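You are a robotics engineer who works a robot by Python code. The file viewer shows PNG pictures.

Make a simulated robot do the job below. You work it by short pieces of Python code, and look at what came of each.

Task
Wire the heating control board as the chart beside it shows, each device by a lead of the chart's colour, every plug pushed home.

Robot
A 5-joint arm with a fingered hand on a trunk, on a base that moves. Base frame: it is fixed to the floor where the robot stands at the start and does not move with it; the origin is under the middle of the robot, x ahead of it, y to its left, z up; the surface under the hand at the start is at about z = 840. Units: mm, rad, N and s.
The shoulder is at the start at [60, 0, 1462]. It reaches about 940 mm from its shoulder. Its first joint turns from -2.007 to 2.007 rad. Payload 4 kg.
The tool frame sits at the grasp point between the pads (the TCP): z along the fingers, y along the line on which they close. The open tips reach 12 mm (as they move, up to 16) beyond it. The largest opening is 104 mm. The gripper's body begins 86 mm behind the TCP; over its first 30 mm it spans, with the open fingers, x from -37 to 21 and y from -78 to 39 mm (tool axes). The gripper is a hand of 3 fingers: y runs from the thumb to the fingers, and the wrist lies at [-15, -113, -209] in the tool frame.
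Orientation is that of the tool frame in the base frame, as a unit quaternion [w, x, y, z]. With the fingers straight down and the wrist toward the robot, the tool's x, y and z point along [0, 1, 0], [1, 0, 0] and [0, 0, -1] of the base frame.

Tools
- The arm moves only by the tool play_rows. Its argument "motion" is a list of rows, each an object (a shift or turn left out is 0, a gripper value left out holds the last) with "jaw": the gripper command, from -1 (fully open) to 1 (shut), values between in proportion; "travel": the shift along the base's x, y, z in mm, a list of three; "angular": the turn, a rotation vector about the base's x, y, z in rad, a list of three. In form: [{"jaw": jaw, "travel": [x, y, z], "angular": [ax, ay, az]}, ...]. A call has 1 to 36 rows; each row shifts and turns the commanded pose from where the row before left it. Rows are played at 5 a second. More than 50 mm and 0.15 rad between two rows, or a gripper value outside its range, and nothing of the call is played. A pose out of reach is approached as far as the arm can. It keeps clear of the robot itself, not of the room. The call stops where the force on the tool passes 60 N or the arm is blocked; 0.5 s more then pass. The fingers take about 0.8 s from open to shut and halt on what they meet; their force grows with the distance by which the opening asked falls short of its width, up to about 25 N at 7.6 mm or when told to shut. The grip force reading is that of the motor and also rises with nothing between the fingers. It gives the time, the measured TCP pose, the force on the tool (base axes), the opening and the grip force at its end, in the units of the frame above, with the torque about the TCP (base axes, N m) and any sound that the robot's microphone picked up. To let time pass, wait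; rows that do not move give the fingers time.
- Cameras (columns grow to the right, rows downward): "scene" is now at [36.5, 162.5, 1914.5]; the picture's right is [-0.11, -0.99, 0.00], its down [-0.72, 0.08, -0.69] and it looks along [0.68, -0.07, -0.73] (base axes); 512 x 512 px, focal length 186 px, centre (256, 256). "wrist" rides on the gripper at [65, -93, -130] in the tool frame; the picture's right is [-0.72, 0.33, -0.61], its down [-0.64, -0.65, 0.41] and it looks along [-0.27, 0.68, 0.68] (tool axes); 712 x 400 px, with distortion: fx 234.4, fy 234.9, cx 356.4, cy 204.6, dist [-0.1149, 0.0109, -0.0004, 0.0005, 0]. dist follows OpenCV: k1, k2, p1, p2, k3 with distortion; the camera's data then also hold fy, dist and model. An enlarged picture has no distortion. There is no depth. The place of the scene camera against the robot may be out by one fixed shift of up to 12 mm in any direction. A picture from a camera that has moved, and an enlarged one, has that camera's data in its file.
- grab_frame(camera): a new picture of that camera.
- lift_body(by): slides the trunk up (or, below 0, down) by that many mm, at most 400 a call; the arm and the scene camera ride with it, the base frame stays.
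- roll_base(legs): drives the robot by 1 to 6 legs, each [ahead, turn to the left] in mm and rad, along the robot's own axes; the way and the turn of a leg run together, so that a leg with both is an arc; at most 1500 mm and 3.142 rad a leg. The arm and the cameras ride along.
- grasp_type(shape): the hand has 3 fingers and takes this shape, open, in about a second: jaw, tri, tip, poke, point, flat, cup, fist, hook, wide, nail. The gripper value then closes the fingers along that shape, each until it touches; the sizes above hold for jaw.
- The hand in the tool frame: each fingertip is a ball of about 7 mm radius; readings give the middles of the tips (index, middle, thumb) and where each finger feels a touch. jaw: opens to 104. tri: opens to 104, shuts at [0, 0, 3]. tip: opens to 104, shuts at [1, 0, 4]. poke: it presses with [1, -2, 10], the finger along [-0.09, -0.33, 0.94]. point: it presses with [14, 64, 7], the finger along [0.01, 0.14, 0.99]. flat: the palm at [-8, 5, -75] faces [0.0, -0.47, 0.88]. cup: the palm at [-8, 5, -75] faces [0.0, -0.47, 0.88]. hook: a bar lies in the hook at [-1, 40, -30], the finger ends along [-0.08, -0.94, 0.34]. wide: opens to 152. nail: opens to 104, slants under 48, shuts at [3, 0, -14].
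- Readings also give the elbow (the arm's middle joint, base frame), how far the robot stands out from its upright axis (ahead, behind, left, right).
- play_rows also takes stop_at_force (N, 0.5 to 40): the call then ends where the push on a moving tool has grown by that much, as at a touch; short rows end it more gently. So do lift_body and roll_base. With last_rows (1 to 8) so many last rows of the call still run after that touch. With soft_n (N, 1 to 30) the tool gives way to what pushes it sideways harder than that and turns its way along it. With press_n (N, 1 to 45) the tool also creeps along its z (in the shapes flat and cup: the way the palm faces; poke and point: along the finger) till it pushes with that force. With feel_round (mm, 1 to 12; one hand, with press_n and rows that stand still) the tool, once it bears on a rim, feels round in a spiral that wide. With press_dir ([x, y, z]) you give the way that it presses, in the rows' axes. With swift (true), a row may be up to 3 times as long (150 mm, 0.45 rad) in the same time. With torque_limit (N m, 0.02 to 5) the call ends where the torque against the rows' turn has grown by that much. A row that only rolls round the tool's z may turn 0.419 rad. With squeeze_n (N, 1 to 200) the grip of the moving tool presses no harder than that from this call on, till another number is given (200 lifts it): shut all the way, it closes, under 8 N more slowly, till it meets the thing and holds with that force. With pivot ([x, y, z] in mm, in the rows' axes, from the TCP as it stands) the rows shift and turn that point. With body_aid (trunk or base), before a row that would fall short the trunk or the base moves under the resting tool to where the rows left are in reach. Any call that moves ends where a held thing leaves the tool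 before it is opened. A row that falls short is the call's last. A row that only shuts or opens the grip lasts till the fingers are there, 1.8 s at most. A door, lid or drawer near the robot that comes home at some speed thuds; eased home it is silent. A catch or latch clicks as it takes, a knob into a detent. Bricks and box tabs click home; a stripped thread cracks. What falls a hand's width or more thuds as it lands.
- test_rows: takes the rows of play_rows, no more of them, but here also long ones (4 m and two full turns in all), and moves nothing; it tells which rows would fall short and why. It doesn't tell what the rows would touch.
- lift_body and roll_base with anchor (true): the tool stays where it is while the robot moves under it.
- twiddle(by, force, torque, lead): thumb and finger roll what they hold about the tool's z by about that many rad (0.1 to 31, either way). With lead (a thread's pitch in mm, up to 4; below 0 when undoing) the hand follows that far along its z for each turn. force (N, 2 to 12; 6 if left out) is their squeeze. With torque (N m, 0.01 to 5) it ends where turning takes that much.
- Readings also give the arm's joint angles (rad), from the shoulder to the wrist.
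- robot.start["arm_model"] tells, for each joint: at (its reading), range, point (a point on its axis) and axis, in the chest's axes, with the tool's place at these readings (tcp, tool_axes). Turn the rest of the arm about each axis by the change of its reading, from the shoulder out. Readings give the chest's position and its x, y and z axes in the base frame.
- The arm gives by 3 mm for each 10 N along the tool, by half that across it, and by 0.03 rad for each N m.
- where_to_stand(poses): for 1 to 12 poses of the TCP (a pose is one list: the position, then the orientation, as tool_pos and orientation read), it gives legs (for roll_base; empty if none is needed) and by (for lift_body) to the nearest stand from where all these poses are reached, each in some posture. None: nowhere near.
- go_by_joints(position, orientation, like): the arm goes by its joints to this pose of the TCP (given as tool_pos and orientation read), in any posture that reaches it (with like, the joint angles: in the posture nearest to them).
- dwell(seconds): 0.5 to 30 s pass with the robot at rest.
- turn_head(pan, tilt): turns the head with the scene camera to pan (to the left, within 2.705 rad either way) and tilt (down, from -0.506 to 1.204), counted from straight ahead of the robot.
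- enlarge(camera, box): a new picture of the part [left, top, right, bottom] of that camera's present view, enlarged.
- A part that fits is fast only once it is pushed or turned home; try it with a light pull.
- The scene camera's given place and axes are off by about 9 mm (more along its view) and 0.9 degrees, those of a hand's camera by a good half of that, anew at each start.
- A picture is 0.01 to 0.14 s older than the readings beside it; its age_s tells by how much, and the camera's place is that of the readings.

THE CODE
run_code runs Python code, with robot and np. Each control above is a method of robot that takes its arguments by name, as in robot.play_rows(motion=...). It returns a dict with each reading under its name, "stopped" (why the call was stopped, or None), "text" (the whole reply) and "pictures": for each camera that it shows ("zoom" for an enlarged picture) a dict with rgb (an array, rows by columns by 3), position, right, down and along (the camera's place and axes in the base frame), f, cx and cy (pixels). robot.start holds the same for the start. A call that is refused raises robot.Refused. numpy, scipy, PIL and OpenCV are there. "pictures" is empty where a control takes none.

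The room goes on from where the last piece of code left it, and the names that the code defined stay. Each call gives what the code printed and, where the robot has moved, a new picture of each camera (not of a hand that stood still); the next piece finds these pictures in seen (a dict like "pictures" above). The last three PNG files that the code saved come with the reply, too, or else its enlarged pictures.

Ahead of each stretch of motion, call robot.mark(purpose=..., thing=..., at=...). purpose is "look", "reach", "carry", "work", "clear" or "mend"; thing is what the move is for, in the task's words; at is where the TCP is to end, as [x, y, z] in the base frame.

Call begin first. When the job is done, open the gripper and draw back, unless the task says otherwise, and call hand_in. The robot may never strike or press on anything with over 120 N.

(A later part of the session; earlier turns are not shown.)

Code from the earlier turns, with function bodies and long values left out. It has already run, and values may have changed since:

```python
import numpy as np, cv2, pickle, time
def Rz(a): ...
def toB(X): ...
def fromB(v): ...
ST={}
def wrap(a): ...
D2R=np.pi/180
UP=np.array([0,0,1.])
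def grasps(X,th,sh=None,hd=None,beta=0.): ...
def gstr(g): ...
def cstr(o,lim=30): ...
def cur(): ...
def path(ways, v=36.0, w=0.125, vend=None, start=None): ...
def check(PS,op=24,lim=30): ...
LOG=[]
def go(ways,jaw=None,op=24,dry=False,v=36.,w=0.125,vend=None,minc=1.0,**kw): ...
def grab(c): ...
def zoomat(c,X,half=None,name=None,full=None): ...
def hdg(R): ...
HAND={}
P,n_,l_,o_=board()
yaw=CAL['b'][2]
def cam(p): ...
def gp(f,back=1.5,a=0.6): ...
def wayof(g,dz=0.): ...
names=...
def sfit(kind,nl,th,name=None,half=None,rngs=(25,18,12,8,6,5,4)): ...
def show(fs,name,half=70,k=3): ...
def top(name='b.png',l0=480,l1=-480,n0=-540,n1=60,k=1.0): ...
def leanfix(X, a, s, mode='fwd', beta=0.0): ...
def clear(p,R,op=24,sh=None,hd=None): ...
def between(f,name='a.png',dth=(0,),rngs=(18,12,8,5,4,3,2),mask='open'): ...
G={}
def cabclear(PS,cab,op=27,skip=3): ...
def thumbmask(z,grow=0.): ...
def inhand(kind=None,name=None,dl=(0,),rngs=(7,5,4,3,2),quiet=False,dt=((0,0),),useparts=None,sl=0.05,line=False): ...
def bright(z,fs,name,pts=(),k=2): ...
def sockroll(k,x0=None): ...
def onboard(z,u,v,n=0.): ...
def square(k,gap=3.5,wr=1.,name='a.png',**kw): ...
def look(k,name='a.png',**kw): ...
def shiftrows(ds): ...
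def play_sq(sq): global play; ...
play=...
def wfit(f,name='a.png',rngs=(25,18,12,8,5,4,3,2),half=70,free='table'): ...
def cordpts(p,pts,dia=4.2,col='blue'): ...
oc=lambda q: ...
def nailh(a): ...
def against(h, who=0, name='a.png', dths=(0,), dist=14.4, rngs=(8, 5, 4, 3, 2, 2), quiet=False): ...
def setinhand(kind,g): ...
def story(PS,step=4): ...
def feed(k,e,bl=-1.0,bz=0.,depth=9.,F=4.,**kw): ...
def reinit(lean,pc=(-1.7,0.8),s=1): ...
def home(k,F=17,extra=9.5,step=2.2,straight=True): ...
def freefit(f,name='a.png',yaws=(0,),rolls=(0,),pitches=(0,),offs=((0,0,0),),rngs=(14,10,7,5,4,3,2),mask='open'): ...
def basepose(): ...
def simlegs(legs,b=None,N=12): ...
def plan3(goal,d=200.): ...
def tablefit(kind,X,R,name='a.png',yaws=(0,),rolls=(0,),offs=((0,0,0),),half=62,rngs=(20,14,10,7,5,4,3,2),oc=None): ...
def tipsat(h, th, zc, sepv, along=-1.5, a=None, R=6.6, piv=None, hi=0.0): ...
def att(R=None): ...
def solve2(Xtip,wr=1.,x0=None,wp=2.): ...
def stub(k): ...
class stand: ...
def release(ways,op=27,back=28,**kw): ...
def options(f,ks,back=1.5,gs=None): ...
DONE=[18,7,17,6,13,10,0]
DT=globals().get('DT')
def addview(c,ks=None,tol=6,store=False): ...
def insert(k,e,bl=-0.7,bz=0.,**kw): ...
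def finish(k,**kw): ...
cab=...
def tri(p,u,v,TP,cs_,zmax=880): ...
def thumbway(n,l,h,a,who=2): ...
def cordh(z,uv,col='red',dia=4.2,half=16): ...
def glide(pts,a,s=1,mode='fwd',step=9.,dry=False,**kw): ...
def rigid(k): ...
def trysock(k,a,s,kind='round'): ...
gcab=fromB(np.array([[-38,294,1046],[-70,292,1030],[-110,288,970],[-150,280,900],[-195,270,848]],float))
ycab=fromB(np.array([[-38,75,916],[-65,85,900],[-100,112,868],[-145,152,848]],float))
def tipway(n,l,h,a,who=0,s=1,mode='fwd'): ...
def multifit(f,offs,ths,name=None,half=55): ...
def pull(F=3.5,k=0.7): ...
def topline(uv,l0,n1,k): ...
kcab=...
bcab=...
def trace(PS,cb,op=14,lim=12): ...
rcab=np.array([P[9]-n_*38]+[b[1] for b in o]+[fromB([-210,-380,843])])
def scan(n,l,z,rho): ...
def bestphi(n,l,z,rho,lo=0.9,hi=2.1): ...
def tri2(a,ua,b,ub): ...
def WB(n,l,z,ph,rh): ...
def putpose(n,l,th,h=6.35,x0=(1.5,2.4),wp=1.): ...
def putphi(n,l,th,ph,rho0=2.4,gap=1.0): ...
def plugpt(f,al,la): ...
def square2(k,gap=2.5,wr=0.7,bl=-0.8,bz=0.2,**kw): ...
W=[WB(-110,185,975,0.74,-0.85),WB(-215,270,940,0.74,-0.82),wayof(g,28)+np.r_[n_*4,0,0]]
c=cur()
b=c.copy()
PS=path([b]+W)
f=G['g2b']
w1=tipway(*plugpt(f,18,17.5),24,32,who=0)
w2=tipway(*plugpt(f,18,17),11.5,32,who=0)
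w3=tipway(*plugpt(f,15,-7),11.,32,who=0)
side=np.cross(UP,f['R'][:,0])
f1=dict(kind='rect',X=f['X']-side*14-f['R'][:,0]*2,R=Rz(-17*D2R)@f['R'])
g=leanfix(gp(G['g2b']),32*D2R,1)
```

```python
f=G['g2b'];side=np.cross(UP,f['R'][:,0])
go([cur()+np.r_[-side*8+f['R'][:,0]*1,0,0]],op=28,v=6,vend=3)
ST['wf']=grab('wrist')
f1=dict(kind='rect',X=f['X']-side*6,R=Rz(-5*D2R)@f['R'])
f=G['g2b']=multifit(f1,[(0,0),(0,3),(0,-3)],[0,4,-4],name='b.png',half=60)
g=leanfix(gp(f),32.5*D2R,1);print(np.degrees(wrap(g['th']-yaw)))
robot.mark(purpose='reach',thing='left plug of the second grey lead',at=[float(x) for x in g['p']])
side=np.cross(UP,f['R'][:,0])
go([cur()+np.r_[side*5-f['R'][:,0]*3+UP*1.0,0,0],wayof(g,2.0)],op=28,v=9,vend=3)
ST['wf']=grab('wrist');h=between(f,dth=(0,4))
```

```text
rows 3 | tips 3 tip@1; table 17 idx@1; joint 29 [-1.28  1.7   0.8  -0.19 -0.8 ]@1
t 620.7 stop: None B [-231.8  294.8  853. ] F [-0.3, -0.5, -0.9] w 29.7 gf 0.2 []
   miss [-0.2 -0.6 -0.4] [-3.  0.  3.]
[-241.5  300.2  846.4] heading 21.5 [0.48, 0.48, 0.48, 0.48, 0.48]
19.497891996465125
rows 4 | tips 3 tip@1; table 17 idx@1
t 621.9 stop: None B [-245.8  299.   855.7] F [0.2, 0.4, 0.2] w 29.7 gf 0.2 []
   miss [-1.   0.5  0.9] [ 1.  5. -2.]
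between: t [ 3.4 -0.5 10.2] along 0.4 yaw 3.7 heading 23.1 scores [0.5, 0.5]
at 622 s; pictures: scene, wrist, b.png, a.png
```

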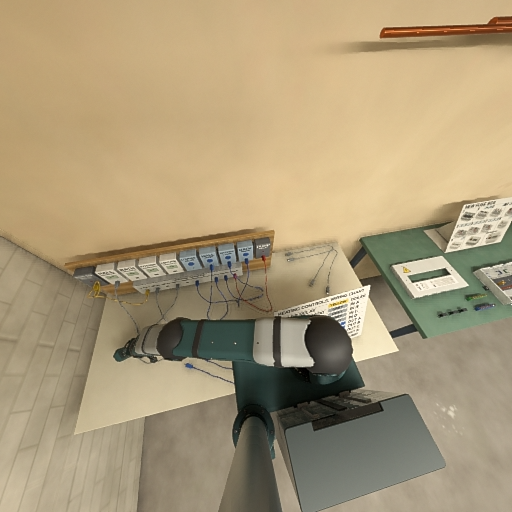

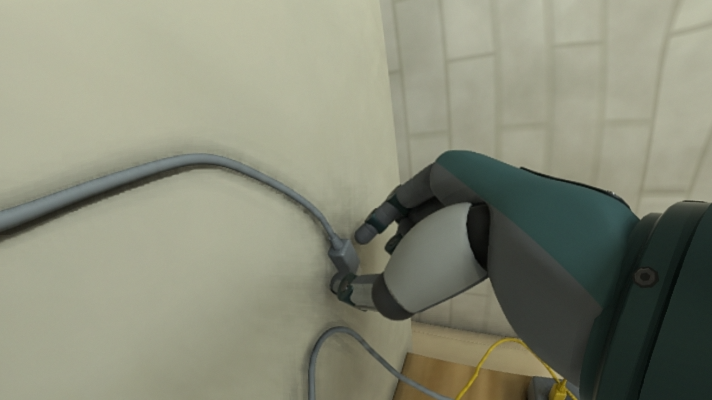

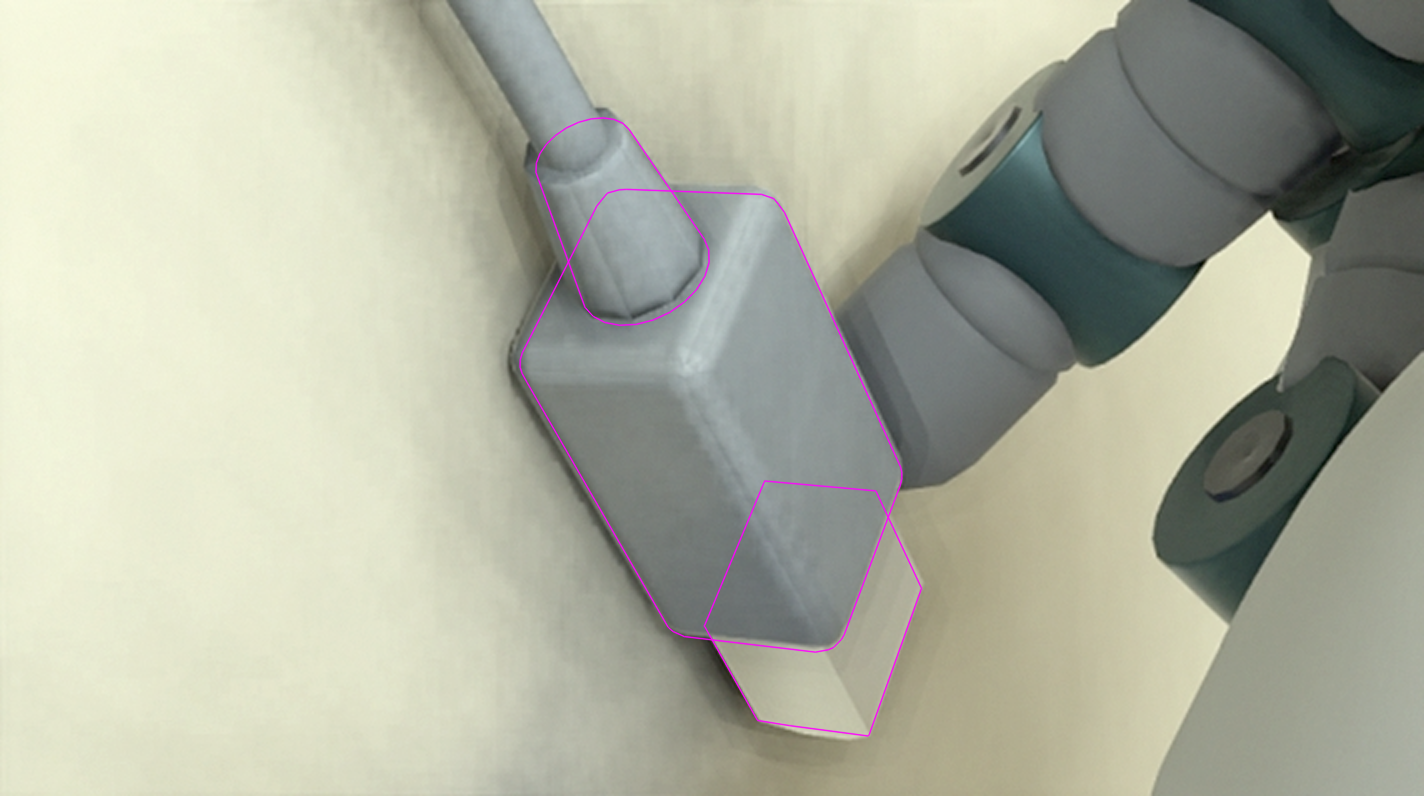

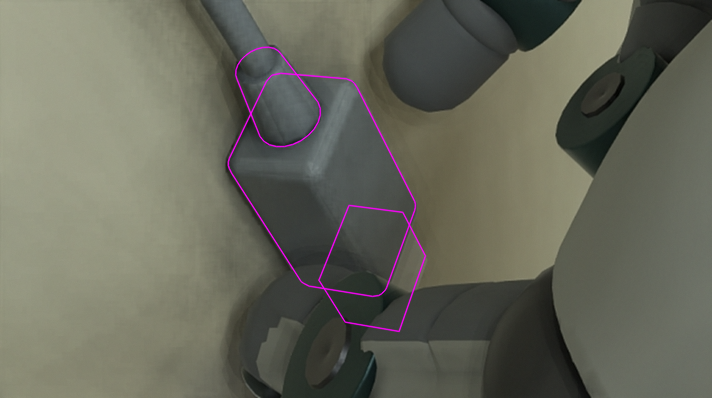

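```python
r=play([{'travel':[float(v) for v in -h['R'][:,0]*0.7+[0,0,-1.5]]}]+[{'travel':[0,0,-1.5]}]*6,stop_at_force=2.0)
r=play([{'jaw':1.0},{},{}],squeeze_n=200)
print(r['fingertips'])
HAND['kind']='rect';reinit(32.5,(-1.,1.2),1);ST['wf']=grab('wrist');inhand(dt=DT,dl=(-6,0,6));bright(HAND['z'],[HAND['f']],'a.png')
k=2
x,R=solve2(P[k]-n_*8,x0=np.r_[P[k]-n_*30,0.75,-0.9]);print(np.round(toB(x[:3]),1),x[3:],att(R))
xm=x.copy();xm[:3]+=-n_*32
W=[cur()+np.r_[UP*30-l_*8,0,0],WB(-205,225,965,x[3],x[4]),WB(-130,208,1035,x[3],x[4]),xm,x]
PS=go(W,op=14,dry=True);print('grey1',cabclear(PS,gcab,14),[(names[j],cabclear(PS,rigid(j),14),cabclear(PS,stub(j),14)) for j in (11,1)])
```

```text
t 623.3 stop: stopped in row 4: the force on the tool changed by as much as was asked; the commanded pose now lies on the row's line, as far along as the tool got B [-246.1  299.2  851.3] F [-0.5, 0.1, 0.1] w 25.5 gf 7.1 ['touch: [[0.9, 7.2, 2.3], -, [0.9, -7.8, 1.0]]']
t 624.4 stop: None B [-245.3  301.3  853.9] F [0.6, 0.5, 2.7] w 18.4 gf 23.2 ['mean force: [0.02, 0.08, 0.77]', 'touch: [[4.7, 7.3, 3.7], -, [0.4, -7.8, 1.6]]']
[[4.7, 10.5, 3.3], [-8.5, -2.9, -57.6], [-1.0, -13.2, 0.6]]
inhand t [ 2.1 -1.3  5.7] pinch at [-1.7  3.4] lean 31.4 yaw 11.4 roll 8.7 off line 3.0 -3.6 sep 24.5 scores [0.59, 0.48, 0.43, 0.15, 0.59, 0.26, 0.23, 0.25, 0.12, 0.59, 0.2, 0.2, 0.2, 0.2, 0.39]
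[ -34.7  207.4 1052.6] [ 0.62 -0.61] [ 4.8 -0.7  2.2]
rows 13 | dev 25 tip@13; tips 18 tip@1
grey1 (np.float64(60.7), 'idx', 13) [('IN A', (np.float64(124.8), 'tip', 13), (np.float64(124.8), 'tip', 13)), ('HALL THERMOSTAT', (np.float64(60.6), 'idx', 13), (np.float64(60.7), 'idx', 13))]
at 625 s; pictures: scene, wrist, a.png
```

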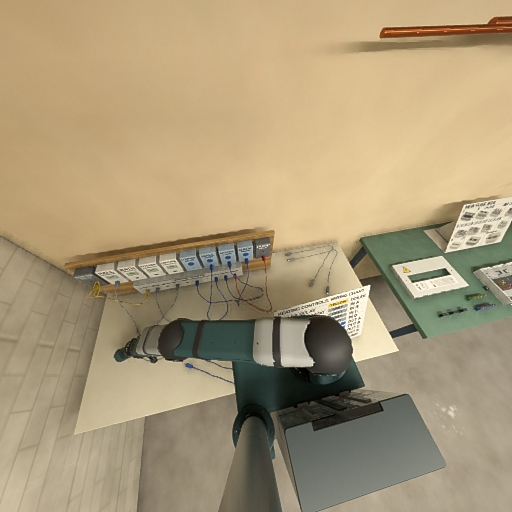

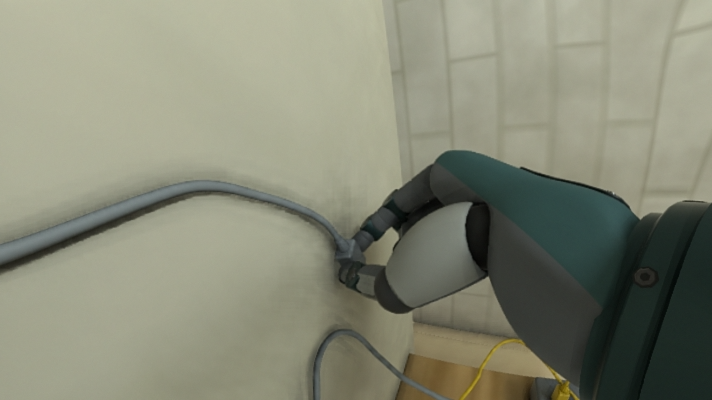

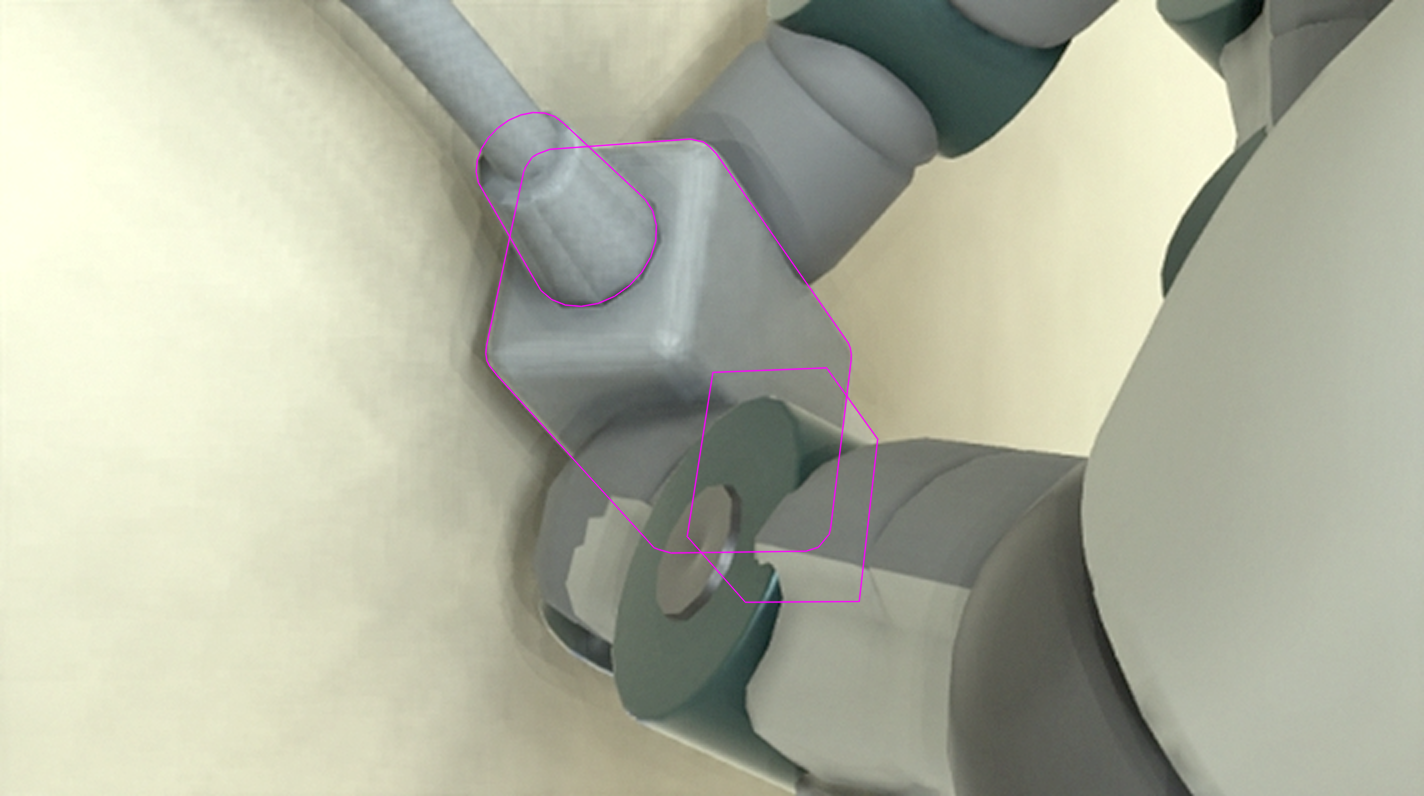

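```python
for t_ in LOG[-4:]:
    print('\n'.join(l for l in t_.split('\n') if any(l.startswith(s_) for s_ in ('time','tool_pos','contact','torque','grip','finger','touch','stop','mean','heard'))));print('--')
print(LOG[-2][-400:])
```

```text
time_s: 620.7
tool_pos: [625.6, 308.0, 853.0]
contact_force: [-0.3, -0.5, -0.9]
torque: [0.01, 0.0, -0.01]
grip_width: 29.7
gripper_force: 0.2
fingertips: [[-0.5, 20.5, 3.6], [-8.1, -5.1, -46.7], [0.8, -22.0, 3.1]]
--
time_s: 621.9
tool_pos: [611.2, 310.6, 855.7]
contact_force: [0.2, 0.4, 0.2]
torque: [0.0, 0.0, 0.02]
grip_width: 29.7
gripper_force: 0.2
fingertips: [[-0.5, 20.5, 3.6], [-8.1, -5.1, -46.7], [0.8, -22.0, 3.1]]
--
time_s: 623.3
tool_pos: [610.9, 310.8, 851.3]
contact_force: [-0.5, 0.1, 0.1]
torque: [-0.01, -0.01, 0.01]
grip_width: 25.5
gripper_force: 7.1
fingertips: [[1.3, 13.1, 2.5], [-8.2, -3.8, -50.0], [1.8, -16.1, 2.3]]
touch: [[0.9, 7.2, 2.3], -, [0.9, -7.8, 1.0]]
stopped in row 4: the force on the tool changed by as much as was asked; the commanded pose now lies on the row's line, as far along as the tool got
--
time_s: 624.4
tool_pos: [611.5, 313.0, 853.9]
contact_force: [0.6, 0.5, 2.7]
mean force: [0.02, 0.08, 0.77]
torque: [0.05, 0.02, -0.02]
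grip_width: 18.4
gripper_force: 23.2
fingertips: [[4.7, 10.5, 3.3], [-8.5, -2.9, -57.6], [-1.0, -13.2, 0.6]]
touch: [[4.7, 7.3, 3.7], -, [0.4, -7.8, 1.6]]
--
5.0, 95.0]
robot x, y, heading: [420.5, -403.1, 0.109]
stands out: [288.0, 286.0, 726.0, 326.0]
chest position: [418.4, -402.4, 1382.1]
chest axes: [[0.9939, 0.1099, 0.0], [-0.1099, 0.9939, -0.0003], [0.0, 0.0003, 1.0]]
head pan, tilt: [-0.201, 0.998]
stopped in row 4: the force on the tool changed by as much as was asked; the commanded pose now lies on the row's line, as far along as the tool got
at 625 s; pictures: none, as the robot has not moved
```

```python
robot.mark(purpose='carry',thing='grey plug to the bath thermostat',at=[float(v) for v in x[:3]])
r=play(shiftrows([UP*3,UP*8])+[{}]);print(r['fingertips'])
ST['wf']=grab('wrist');inhand(dt=DT,dl=(-6,0,6));bright(HAND['z'],[HAND['f']],'a.png')
```

```text
t 625.4 stop: None B [-246.8  299.5  859.3] F [0.1, -0.3, 0.1] w 14.5 gf 24.9 ['touch: [[0.8, 6.7, 3.3], -, [1.1, -8.0, 2.2]]']
[[1.1, 9.3, 3.4], [-7.9, -2.5, -58.9], [1.6, -12.4, 2.0]]
inhand t [ 2.1 -1.4  3.9] pinch at [0.  1.4] lean 32.0 yaw 2.4 roll 3.0 off line 5.5 0.6 sep 21.8 scores [0.21, 0.17, 0.21, 0.19, 0.13, 0.24, 0.22, 0.22, 0.33, 0.12, 0.17, 0.13, 0.56, 0.62, 0.16]
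at 625 s; pictures: scene, wrist, a.png
```

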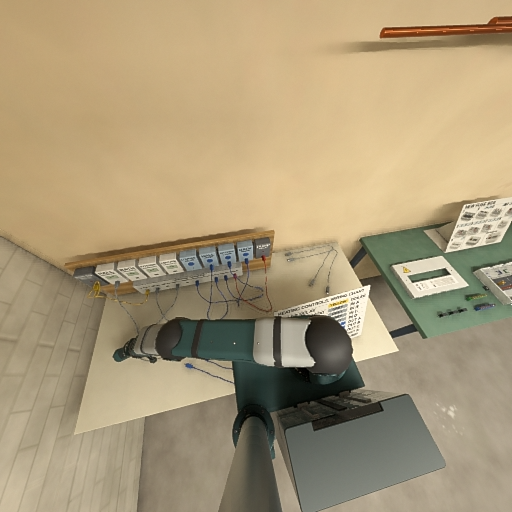

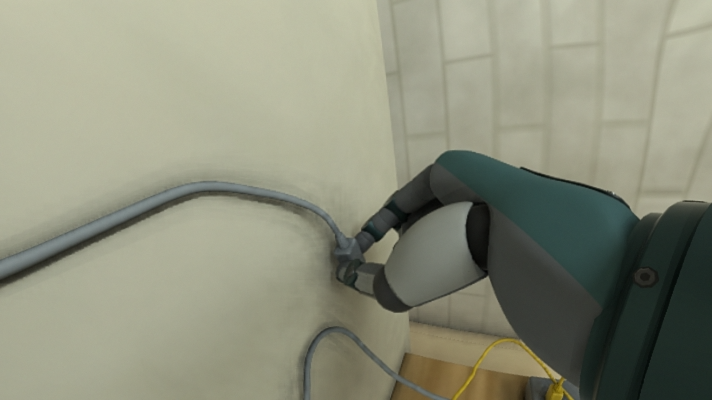

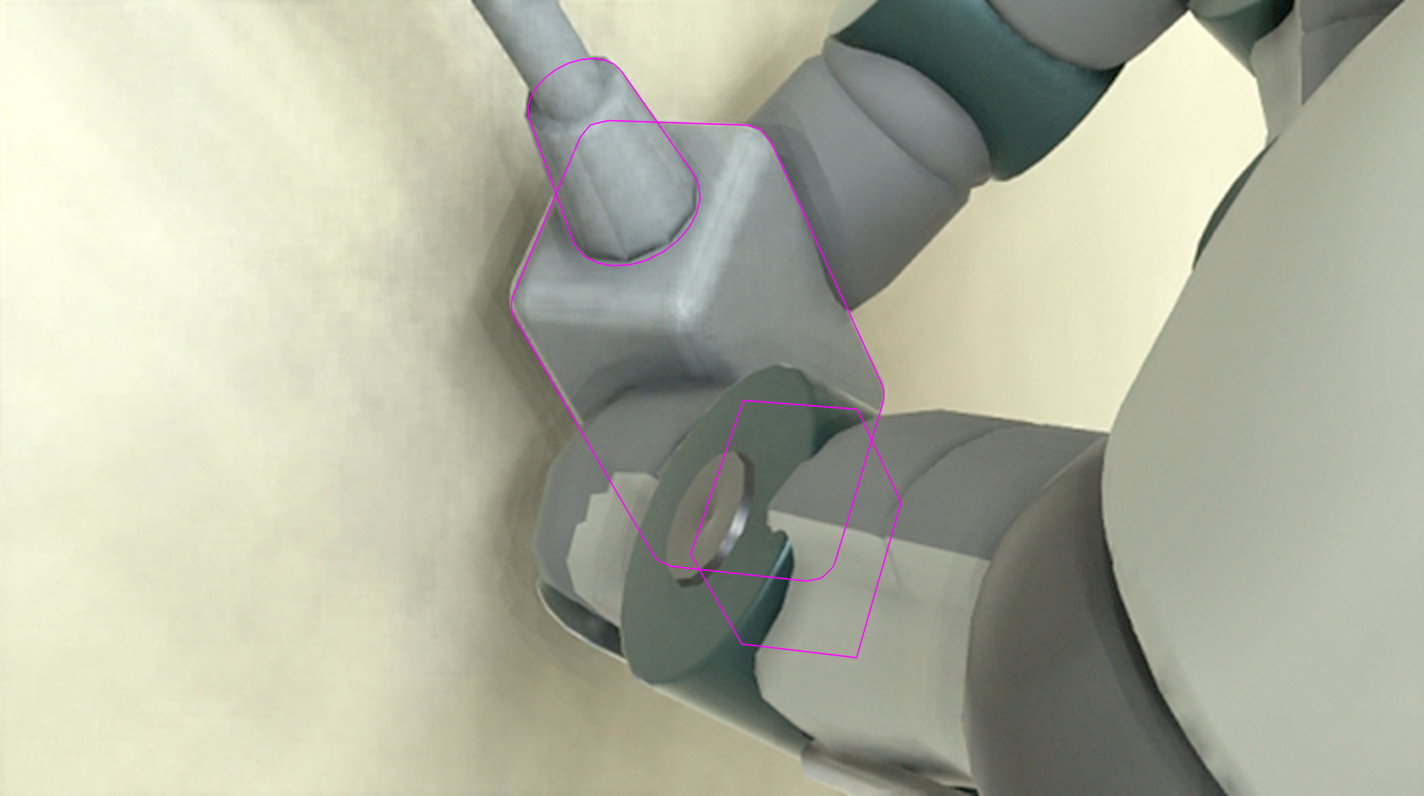

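```python
x,R=solve2(P[k]-n_*7,x0=np.r_[P[k]-n_*30,0.75,-0.9]);print(np.round(toB(x[:3]),1),x[3:],att(R))
xm=x.copy();xm[:3]+=-n_*32
W=[cur()+np.r_[UP*30-l_*14,0,0],WB(-205,225,965,x[3],x[4]),WB(-130,208,1035,x[3],x[4]),xm,x]
go(W,op=14,v=30,vend=3)
ST['wf']=grab('wrist');e=look(k,dt=DT,dl=(-4,0,4))
```

```text
[ -33.8  210.4 1050.7] [ 0.69 -0.75] [ 1.2 -0.2  0.6]
rows 15 | dev 25 tip@15; tips 21 tip@1
t 628.8 stop: None B [ -32.4  210.8 1050.6] F [0.6, 0.3, -0.1] w 14.5 gf 24.7 ['touch: [[1.2, 7.2, 2.7], -, [1.2, -7.9, 2.1]]']
   miss [ 1.6 -0.2  0.4] [-5. -2.  4.]
wrist refined by [12] [-0.5  0.3 -0.7] [-0.7  0.9 -0.4] res 0.03
inhand t [ 2.7 -1.6  4. ] pinch at [1.  2.2] lean 29.6 yaw 0.9 roll 2.9 off line 1.2 -1.8 sep 22.0 scores [0.75, 0.73, 0.75, 0.74, 0.75, 0.75, 0.7, 0.75, 0.73, 0.75, 0.75, 0.57, 0.75, 0.2, 0.75]
tip-socket n,l,z [-5.75 -2.11  1.62] | yaw,pitch,roll [-0.2  2.2  0.5]
at 629 s; pictures: scene, wrist, a.png
```

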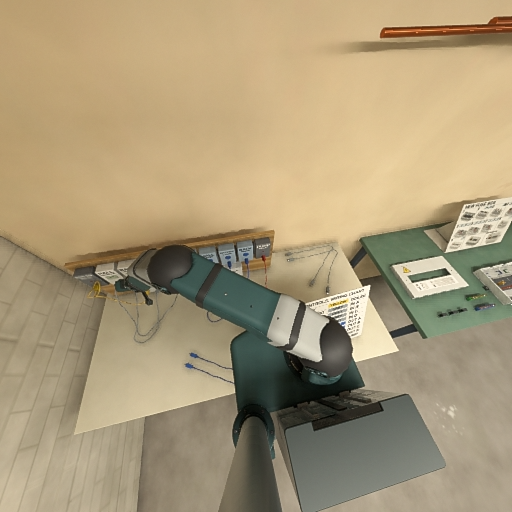

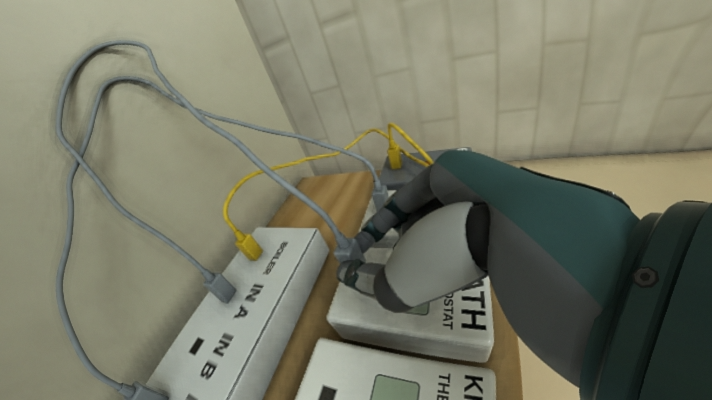

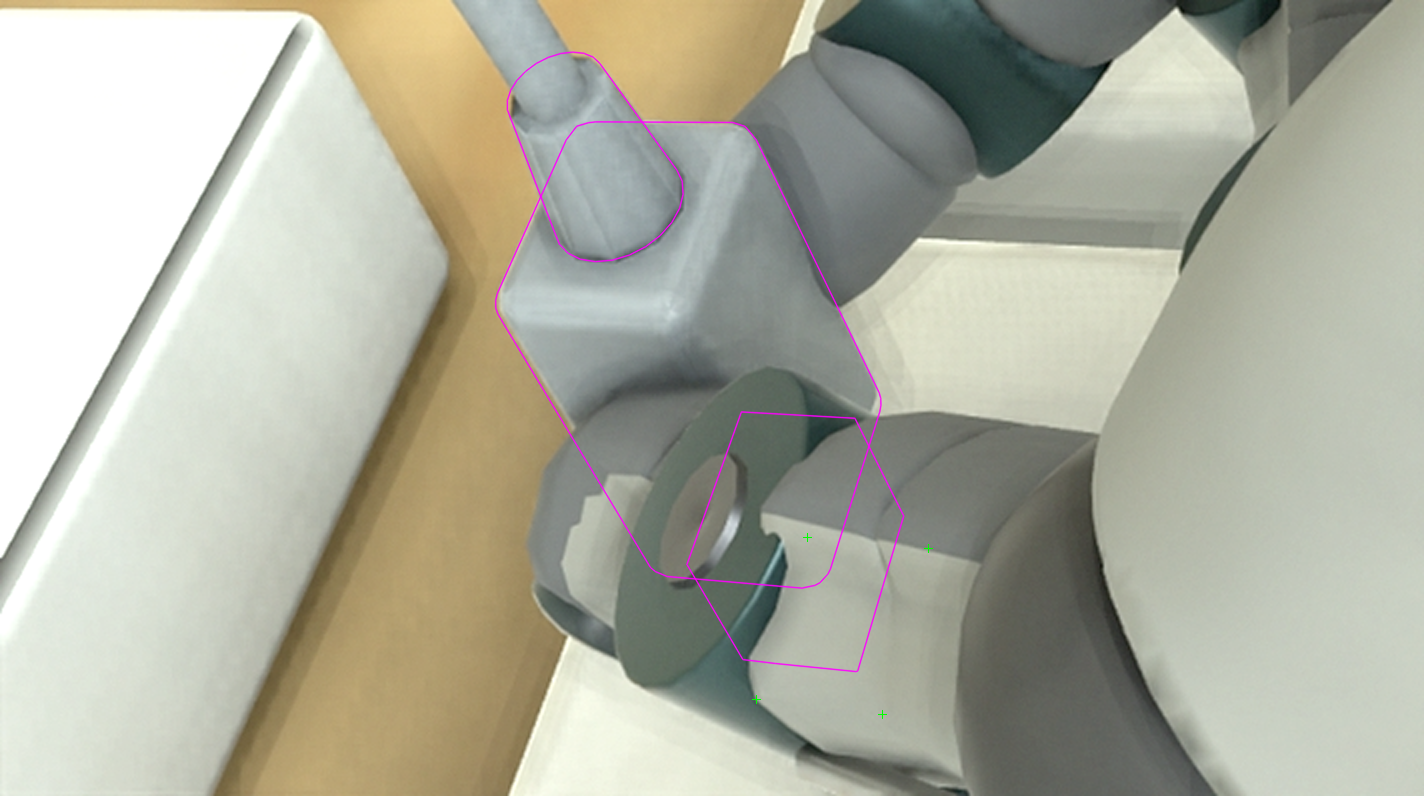

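```python
e=square2(k,2.8,bl=-1.0,bz=0.3,dt=DT,dl=(-4,0,4))
```

```text
rows 2 | 
t 630.1 stop: None B [ -30.8  211.8 1051. ] F [0.2, 0.0, -0.3] w 14.5 gf 25.6 ['touch: [[0.9, 6.9, 2.3], -, [0.9, -8.3, 2.1]]']
wrist refined by [12] [ 0.1 -0.9  1. ] [-0.8 -0.8 -0.6] res 0.04
inhand t [ 1.8 -1.5  3.8] pinch at [0.3 1.6] lean 29.3 yaw 0.8 roll 2.8 off line 1.0 -1.9 sep 22.0 scores [0.62, 0.74, 0.37, 0.74, 0.27, 0.74, 0.74, 0.62, 0.74, 0.42, 0.74, 0.74, 0.46, 0.74, 0.42]
tip-socket n,l,z [-3.02 -0.43  0.3 ] | yaw,pitch,roll [-1.3  0.4 -0.8]
at 630 s; pictures: scene, wrist, a.png
```

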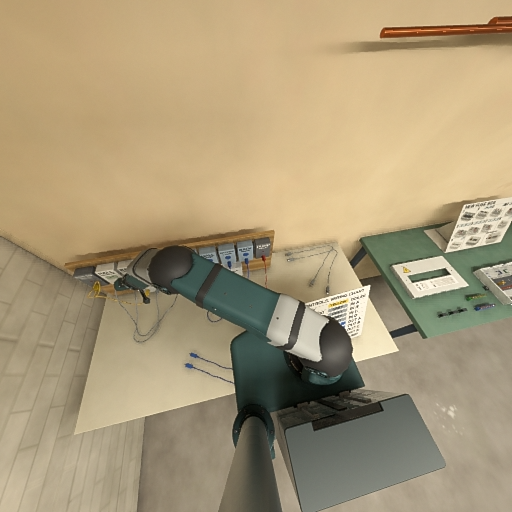

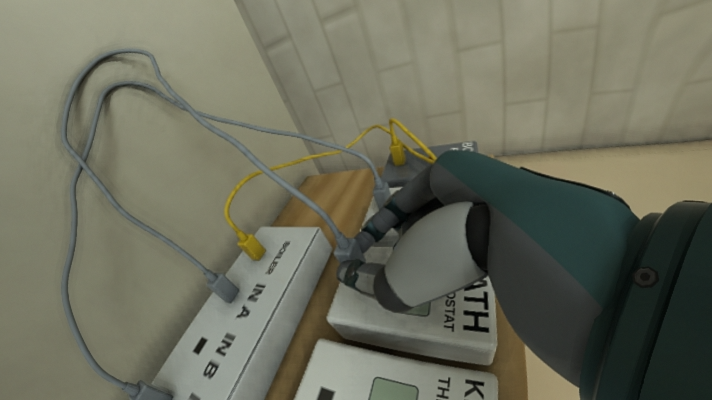

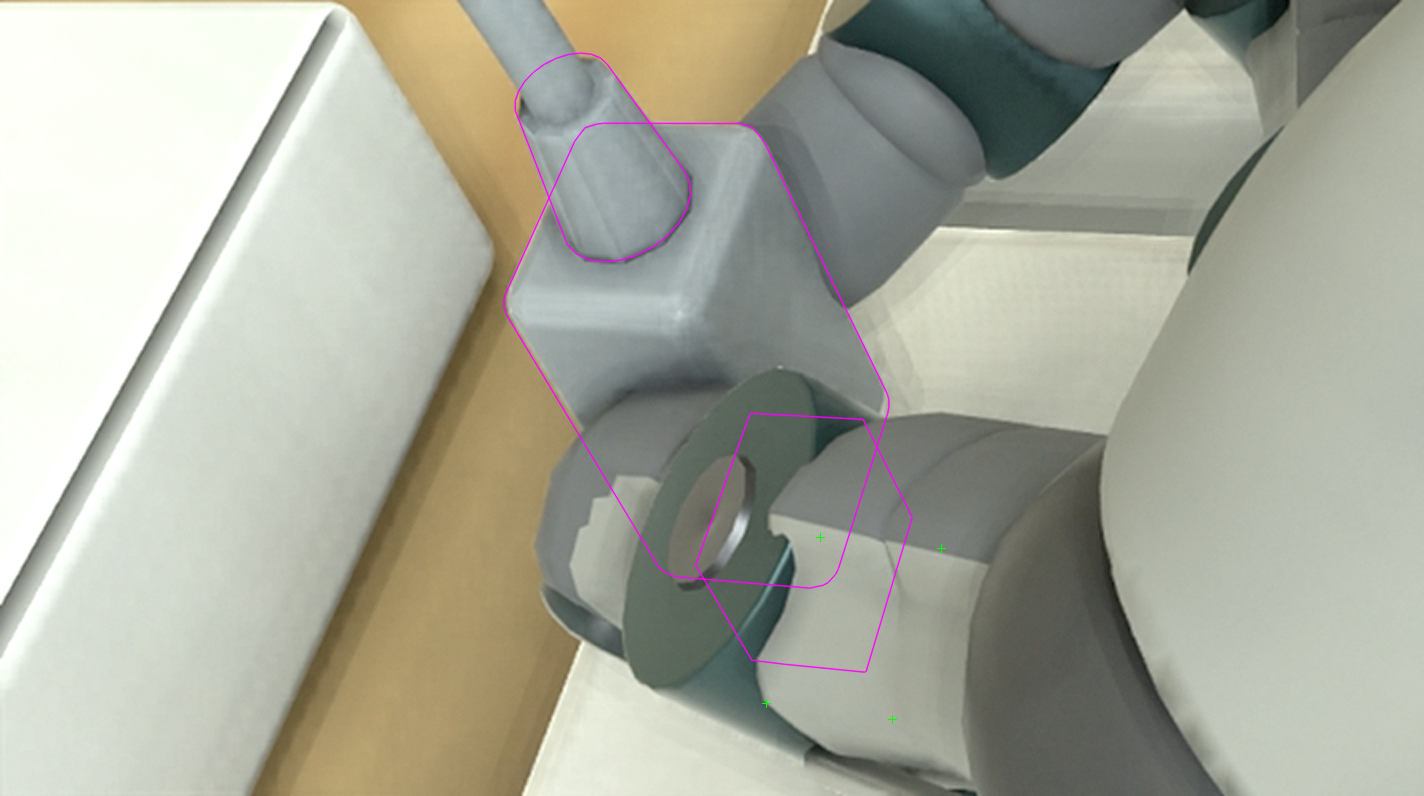

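```python
def sockcheck(j,name='b.png',half=30):
    z=zoomat('wrist',P[j],half=half,full=ST['wf']);cs=[P[j]+l_*a*6.35+UP*b*4.6 for a in(-1,1) for b in(-1,1)]
    bright(z,[],name,pts=cs);cp,cR=cam(z);print('px per mm',2*z['f']/((P[j]-cp)@cR[:,2]));return z
z=sockcheck(3)
```

```text
px per mm 32.845631639433066
at 630 s; pictures: b.png
```

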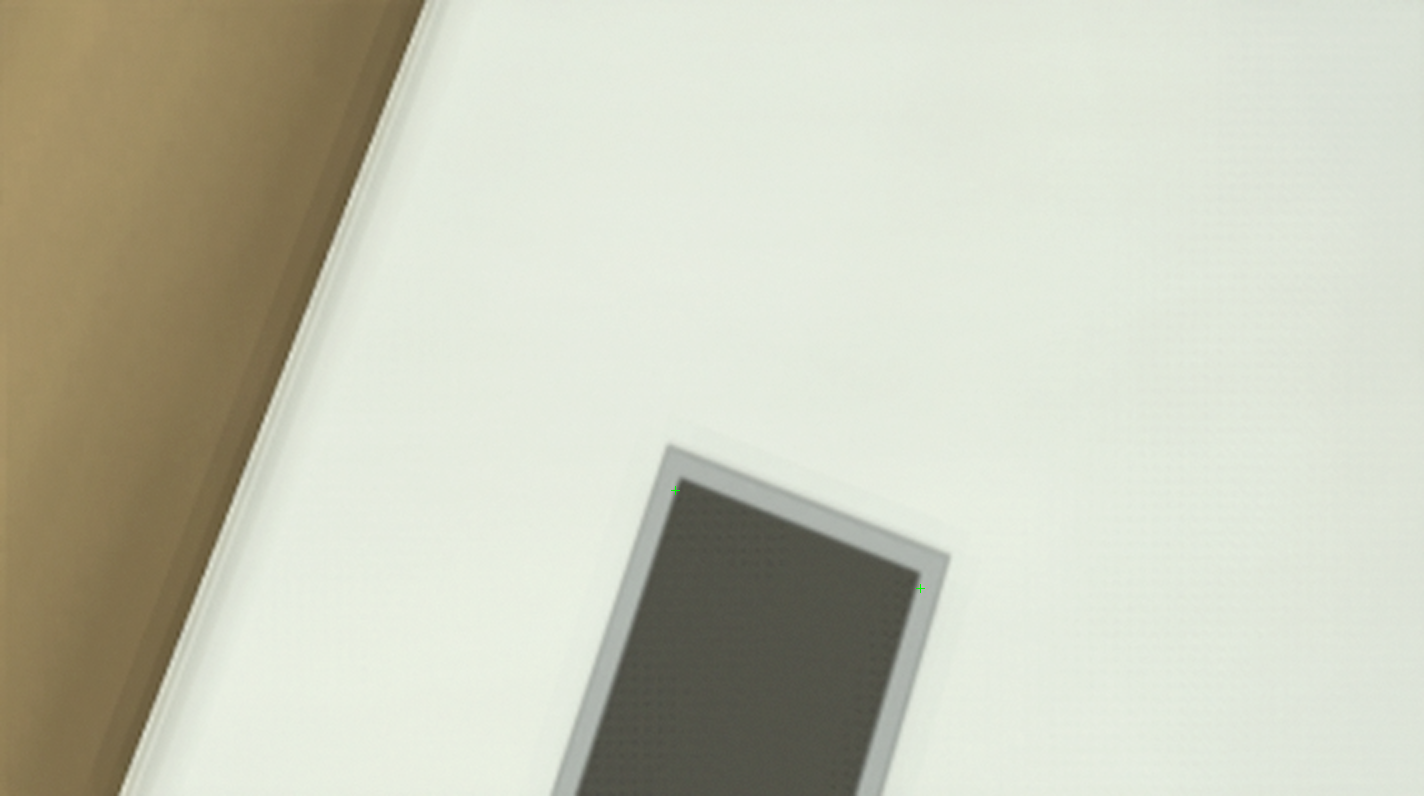

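```python
e=insert(k,e,bl=-0.7,bz=0.3,dt=DT)
```

```text
t 632.1 stop: stopped in row 6: the force on the tool changed by as much as was asked; the commanded pose now lies on the row's line, as far along as the tool got B [ -21.6  212.2 1050.8] F [1.4, -1.4, 0.1] w 14.5 gf 24.8 ['touch: [[0.9, 7.2, 2.9], -, [0.7, -7.8, 2.1]]']
wrist refined by [12] [-0.5 -0.4 -0.8] [-1.1  0.2 -0.7] res 0.02
inhand t [ 1.8 -1.5  3.9] pinch at [0.4 1.7] lean 29.7 yaw 0.1 roll 2.7 off line 0.3 -1.9 sep 22.0 scores [0.72, 0.72, 0.66, 0.72, 0.72]
tip-socket n,l,z [ 5.92 -1.46  0.99] | yaw,pitch,roll [-2.4  0.1 -0.9]
t 634.0 stop: None B [ -12.8  211.  1050.8] F [-13.9, 0.0, 0.7] w 14.6 gf 24.8 ['touch: [[0.3, 7.2, 2.9], -, [2.4, -7.5, 1.9]]', 'heard: snap']
wrist refined by [12] [-1.  -1.1 -1. ] [-1.3  0.8 -0.7] res 0.04
inhand t [ 3.5 -1.7  2.7] pinch at [1.5 1.1] lean 28.9 yaw 0.9 roll 0.6 off line 1.9 -0.2 sep 23.0 scores [0.64, 0.56, 0.64, 0.63, 0.44]
tip-socket n,l,z [12.81 -2.28  1.27] | yaw,pitch,roll [-2.4  0.7  1. ]
t 635.0 stop: None B [ -15.7  209.7 1051.1] F [4.2, 0.7, 0.2] w 13.3 gf 24.9 ['mean force: [1.74, 1.55, -0.57]', 'touch: [[1.3, 6.6, 2.4], -, [-1.4, -7.4, 1.7]]']
wrist refined by [12] [-0.8 -0.3 -0.6] [-0.1  1.2 -0. ] res 0.03
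inhand t [ 0.6 -0.8  5.1] pinch at [-1.6  2.2] lean 28.2 yaw 3.1 roll 4.9 off line -2.7 -0.1 sep 24.0 scores [0.43, 0.67, 0.34, 0.2, 0.4]
tip-socket n,l,z [13.06 -0.81  0.86] | yaw,pitch,roll [ 0.   1.6 -3.2]
SNAPPED
at 635 s; pictures: scene, wrist, a.png
```

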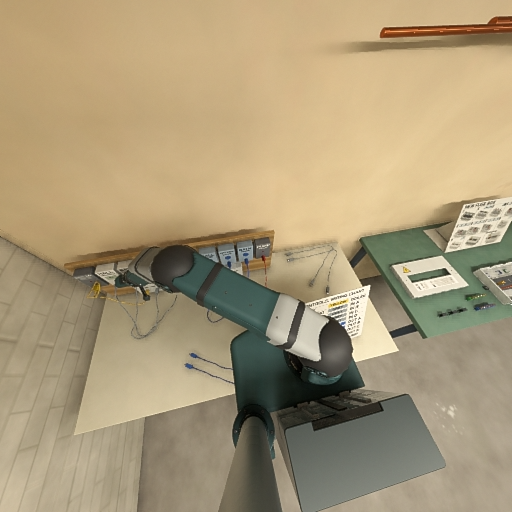

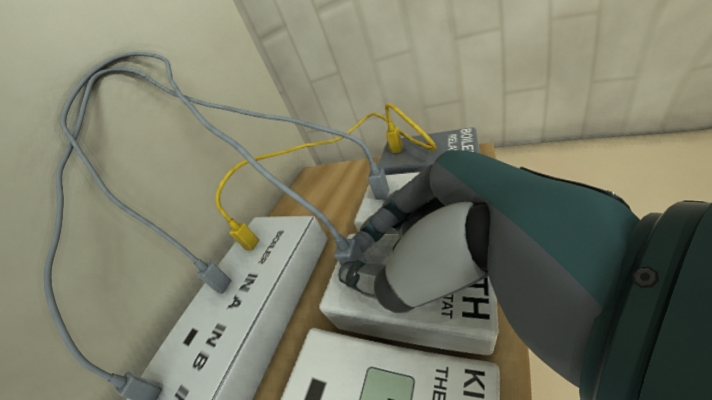

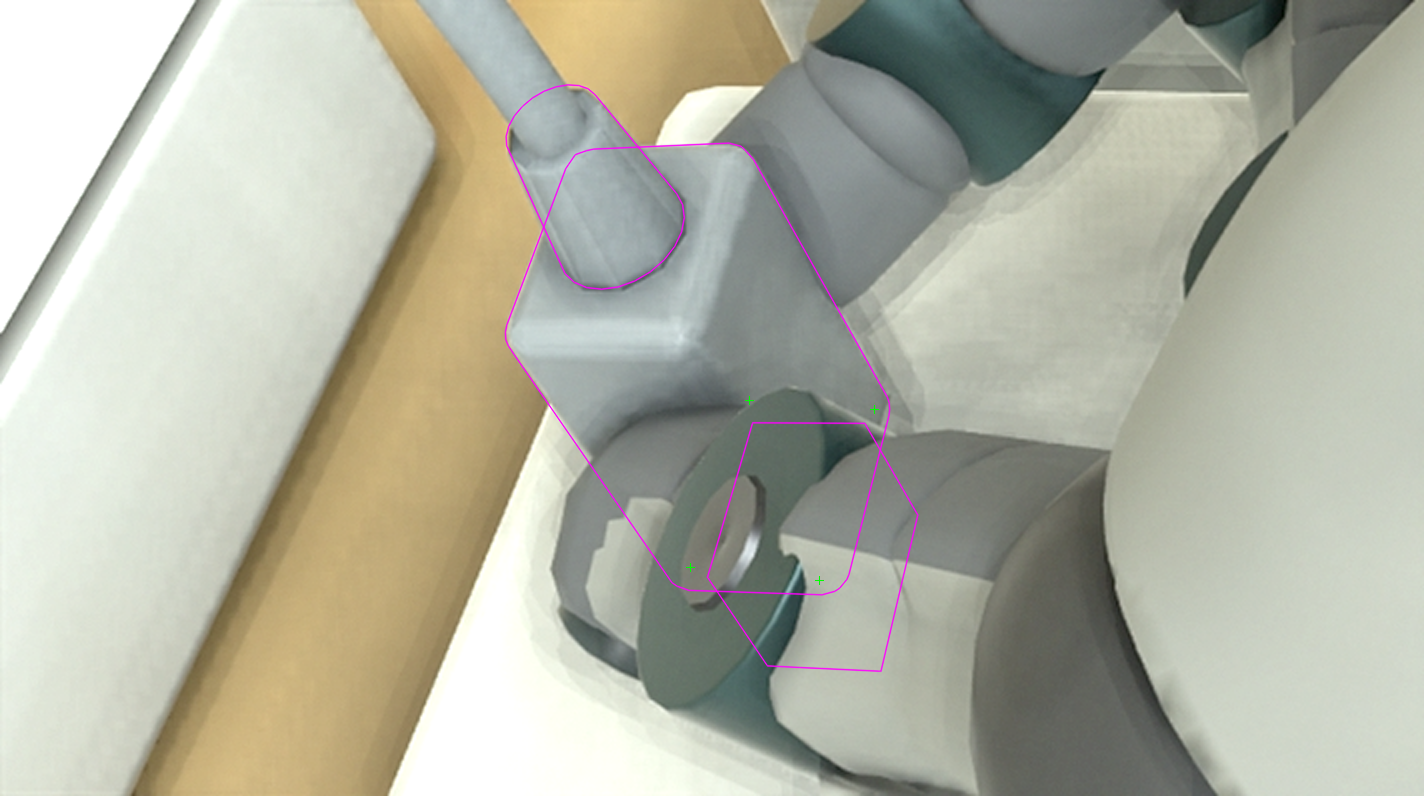

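```python
DONE.append(2)
im=top('b.png',l0=-400,l1=-930,n0=-260,n1=150,k=2.0)
fs=[]
for nm_,nl,th in [('g3a',(105,-577),94),('g3b',(63,-578),94),('g4a',(-106,-650),133),('g4b',(-150,-680),150)]:
    G[nm_]=sfit('rect',nl,th);fs.append(G[nm_])
show(fs,'a.png')
```

```text
rect [ 106.  -577.2] heading 91.1 good 0.96
rect [  64.1 -582.3] heading 88.4 good 0.78
rect [-105.7 -650. ] heading 132.9 good 0.94
rect [-150.1 -680.2] heading 149.9 good 1.00
at 635 s; pictures: b.png, a.png
```

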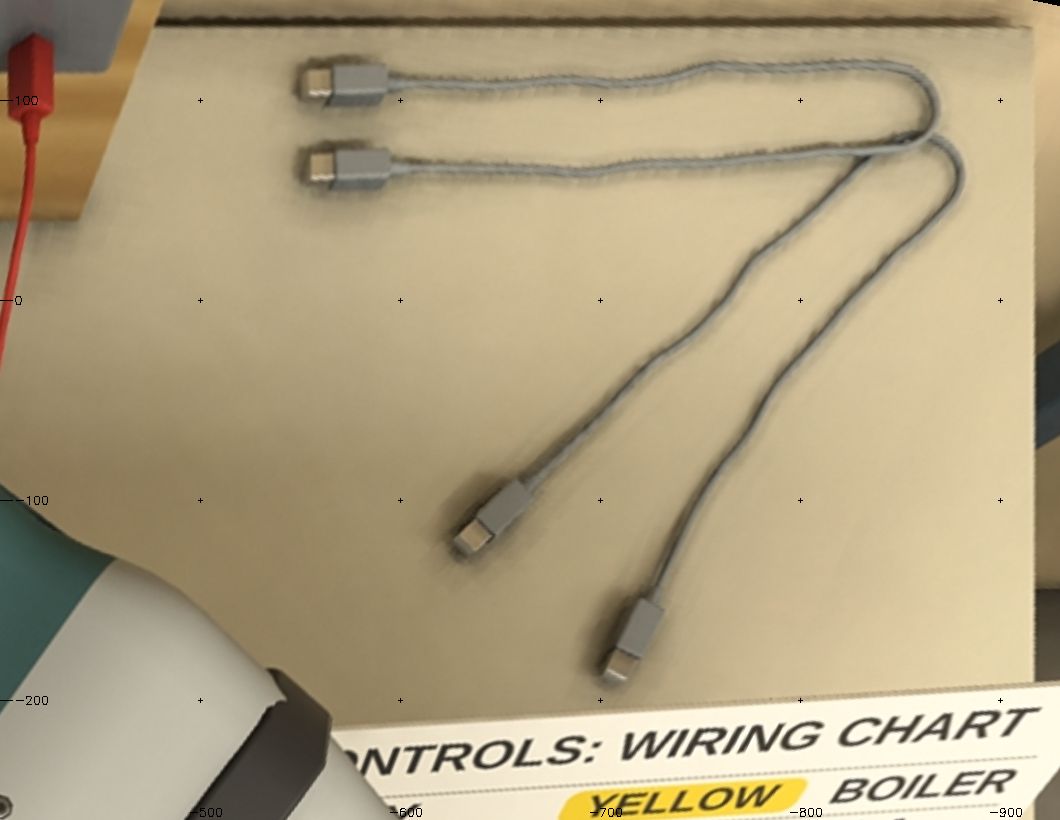

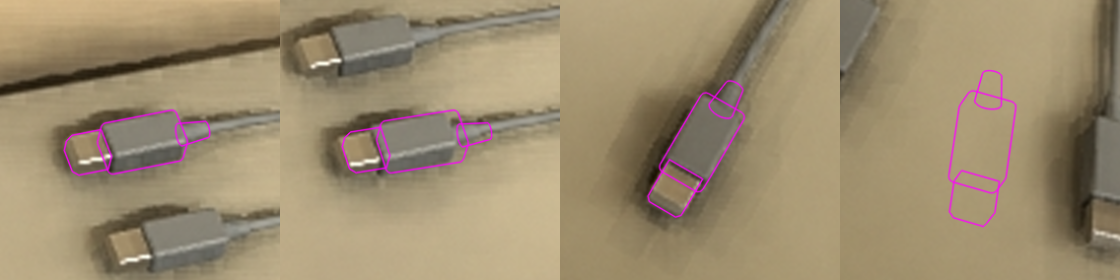

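```python
G['g3b']=sfit('rect',(63,-577),93);G['g4b']=sfit('rect',(-168,-719),156);show([G['g3b'],G['g4b']],'a.png')
f=G['g3b']=dict(kind='rect',X=fromB([63.5,-578,846.35]),R=Rz(yaw+93*D2R))
for g in grasps(gp(f),hdg(f['R'])): print(gstr(g),np.round([g['phi'],g['rho']],2),cstr(clear(g['p'],g['R'],27)))
g=[g for g in grasps(gp(f),hdg(f['R'])) if g['s']<0 and g['phi']<1.57][0]
W=[WB(-110,150,1120,0.8,-0.75),WB(-130,-150,1160,0.95,-0.7),WB(-90,-470,1110,1.0,-0.6),WB(20,-572,960,0.9,-0.55),wayof(g,30)]
c=cur();b=c.copy();b[:3]+=-ST['R'][:,2]*28
PS=path([b]+W);check(PS,27);print([cabclear(PS,cb_) for cb_ in (cab,kcab,bcab,rcab,stub(2))])
```

```text
rect [  64.1 -582.1] heading 88.5 good 0.78
rect [-164.5 -720.9] heading 151.3 good 0.83
(L rev a=20 m=-0.57) [2.29 2.61] wall -52 wrist; tips 3 tip; table 19 idx; joint -57 [0.36 1.91 0.21 1.74 2.61]
(R fwd a=-18 m=0.97) [ 0.86 -0.51] tips 3 tip; table 19 idx
rows 33 | dev 14 tip@1; joint -9 [-0.16  0.27  2.65 -0.37 -0.65]@19
[(np.float64(125.2), 'tip', 13), (np.float64(123.8), 'tip', 16), (np.float64(105.9), 'tip', 19), (np.float64(79.1), 'cam', 30), (np.float64(49.0), 'tip', 3)]
at 635 s; pictures: a.png
```

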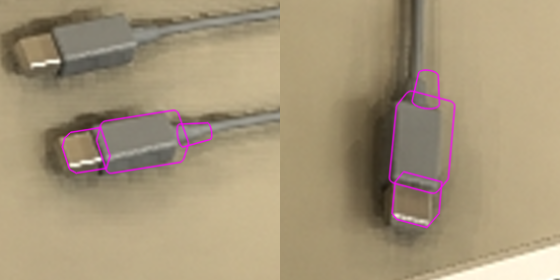

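```python
W=[WB(-105,150,1115,0.8,-0.75),WB(-110,-150,1140,1.1,-0.7),WB(-70,-470,1100,1.15,-0.6),WB(25,-572,960,0.92,-0.55),wayof(g,30)]
PS=path([b]+W,v=42);cl=check(PS,27);print([cabclear(PS,cb_) for cb_ in (cab,kcab,bcab,rcab,stub(2))])
robot.mark(purpose='reach',thing='plug of the third grey lead',at=[float(x) for x in g['p']])
release(W,op=27,back=28,v=42)
ST['wf']=grab('wrist')
G['g3b']=multifit(f,[(0,0),(4,0),(-4,0),(0,4),(0,-4)],[0,5,-5],name='a.png',half=60);print(ST['r']['fingertips'])
```

```text
rows 28 | dev 15 tip@1; joint 9 [-0.17  0.37  2.48 -0.14 -0.65]@16
[(np.float64(97.3), 'tip', 11), (np.float64(95.2), 'tip', 14), (np.float64(80.3), 'tip', 16), (np.float64(62.9), 'tip', 18), (np.float64(55.4), 'tip', 3)]
rows 28 | dev 15 tip@1; joint 9 [-0.17  0.37  2.48 -0.14 -0.65]@16
t 642.9 stop: None B [  62.  -577.3  883.8] F [-0.4, -0.2, -0.1] w 25.9 gf 0.0 []
   miss [-1.5  0.1 -0.1]
[  64.5 -578.8  846.4] heading 91.8 [0.71, 0.71, 0.71, 0.71, 0.71]
[[0.4, 21.2, 3.3], [-8.8, -4.1, -46.6], [0.1, -21.7, 3.2]]
at 643 s; pictures: scene, wrist, a.png
```

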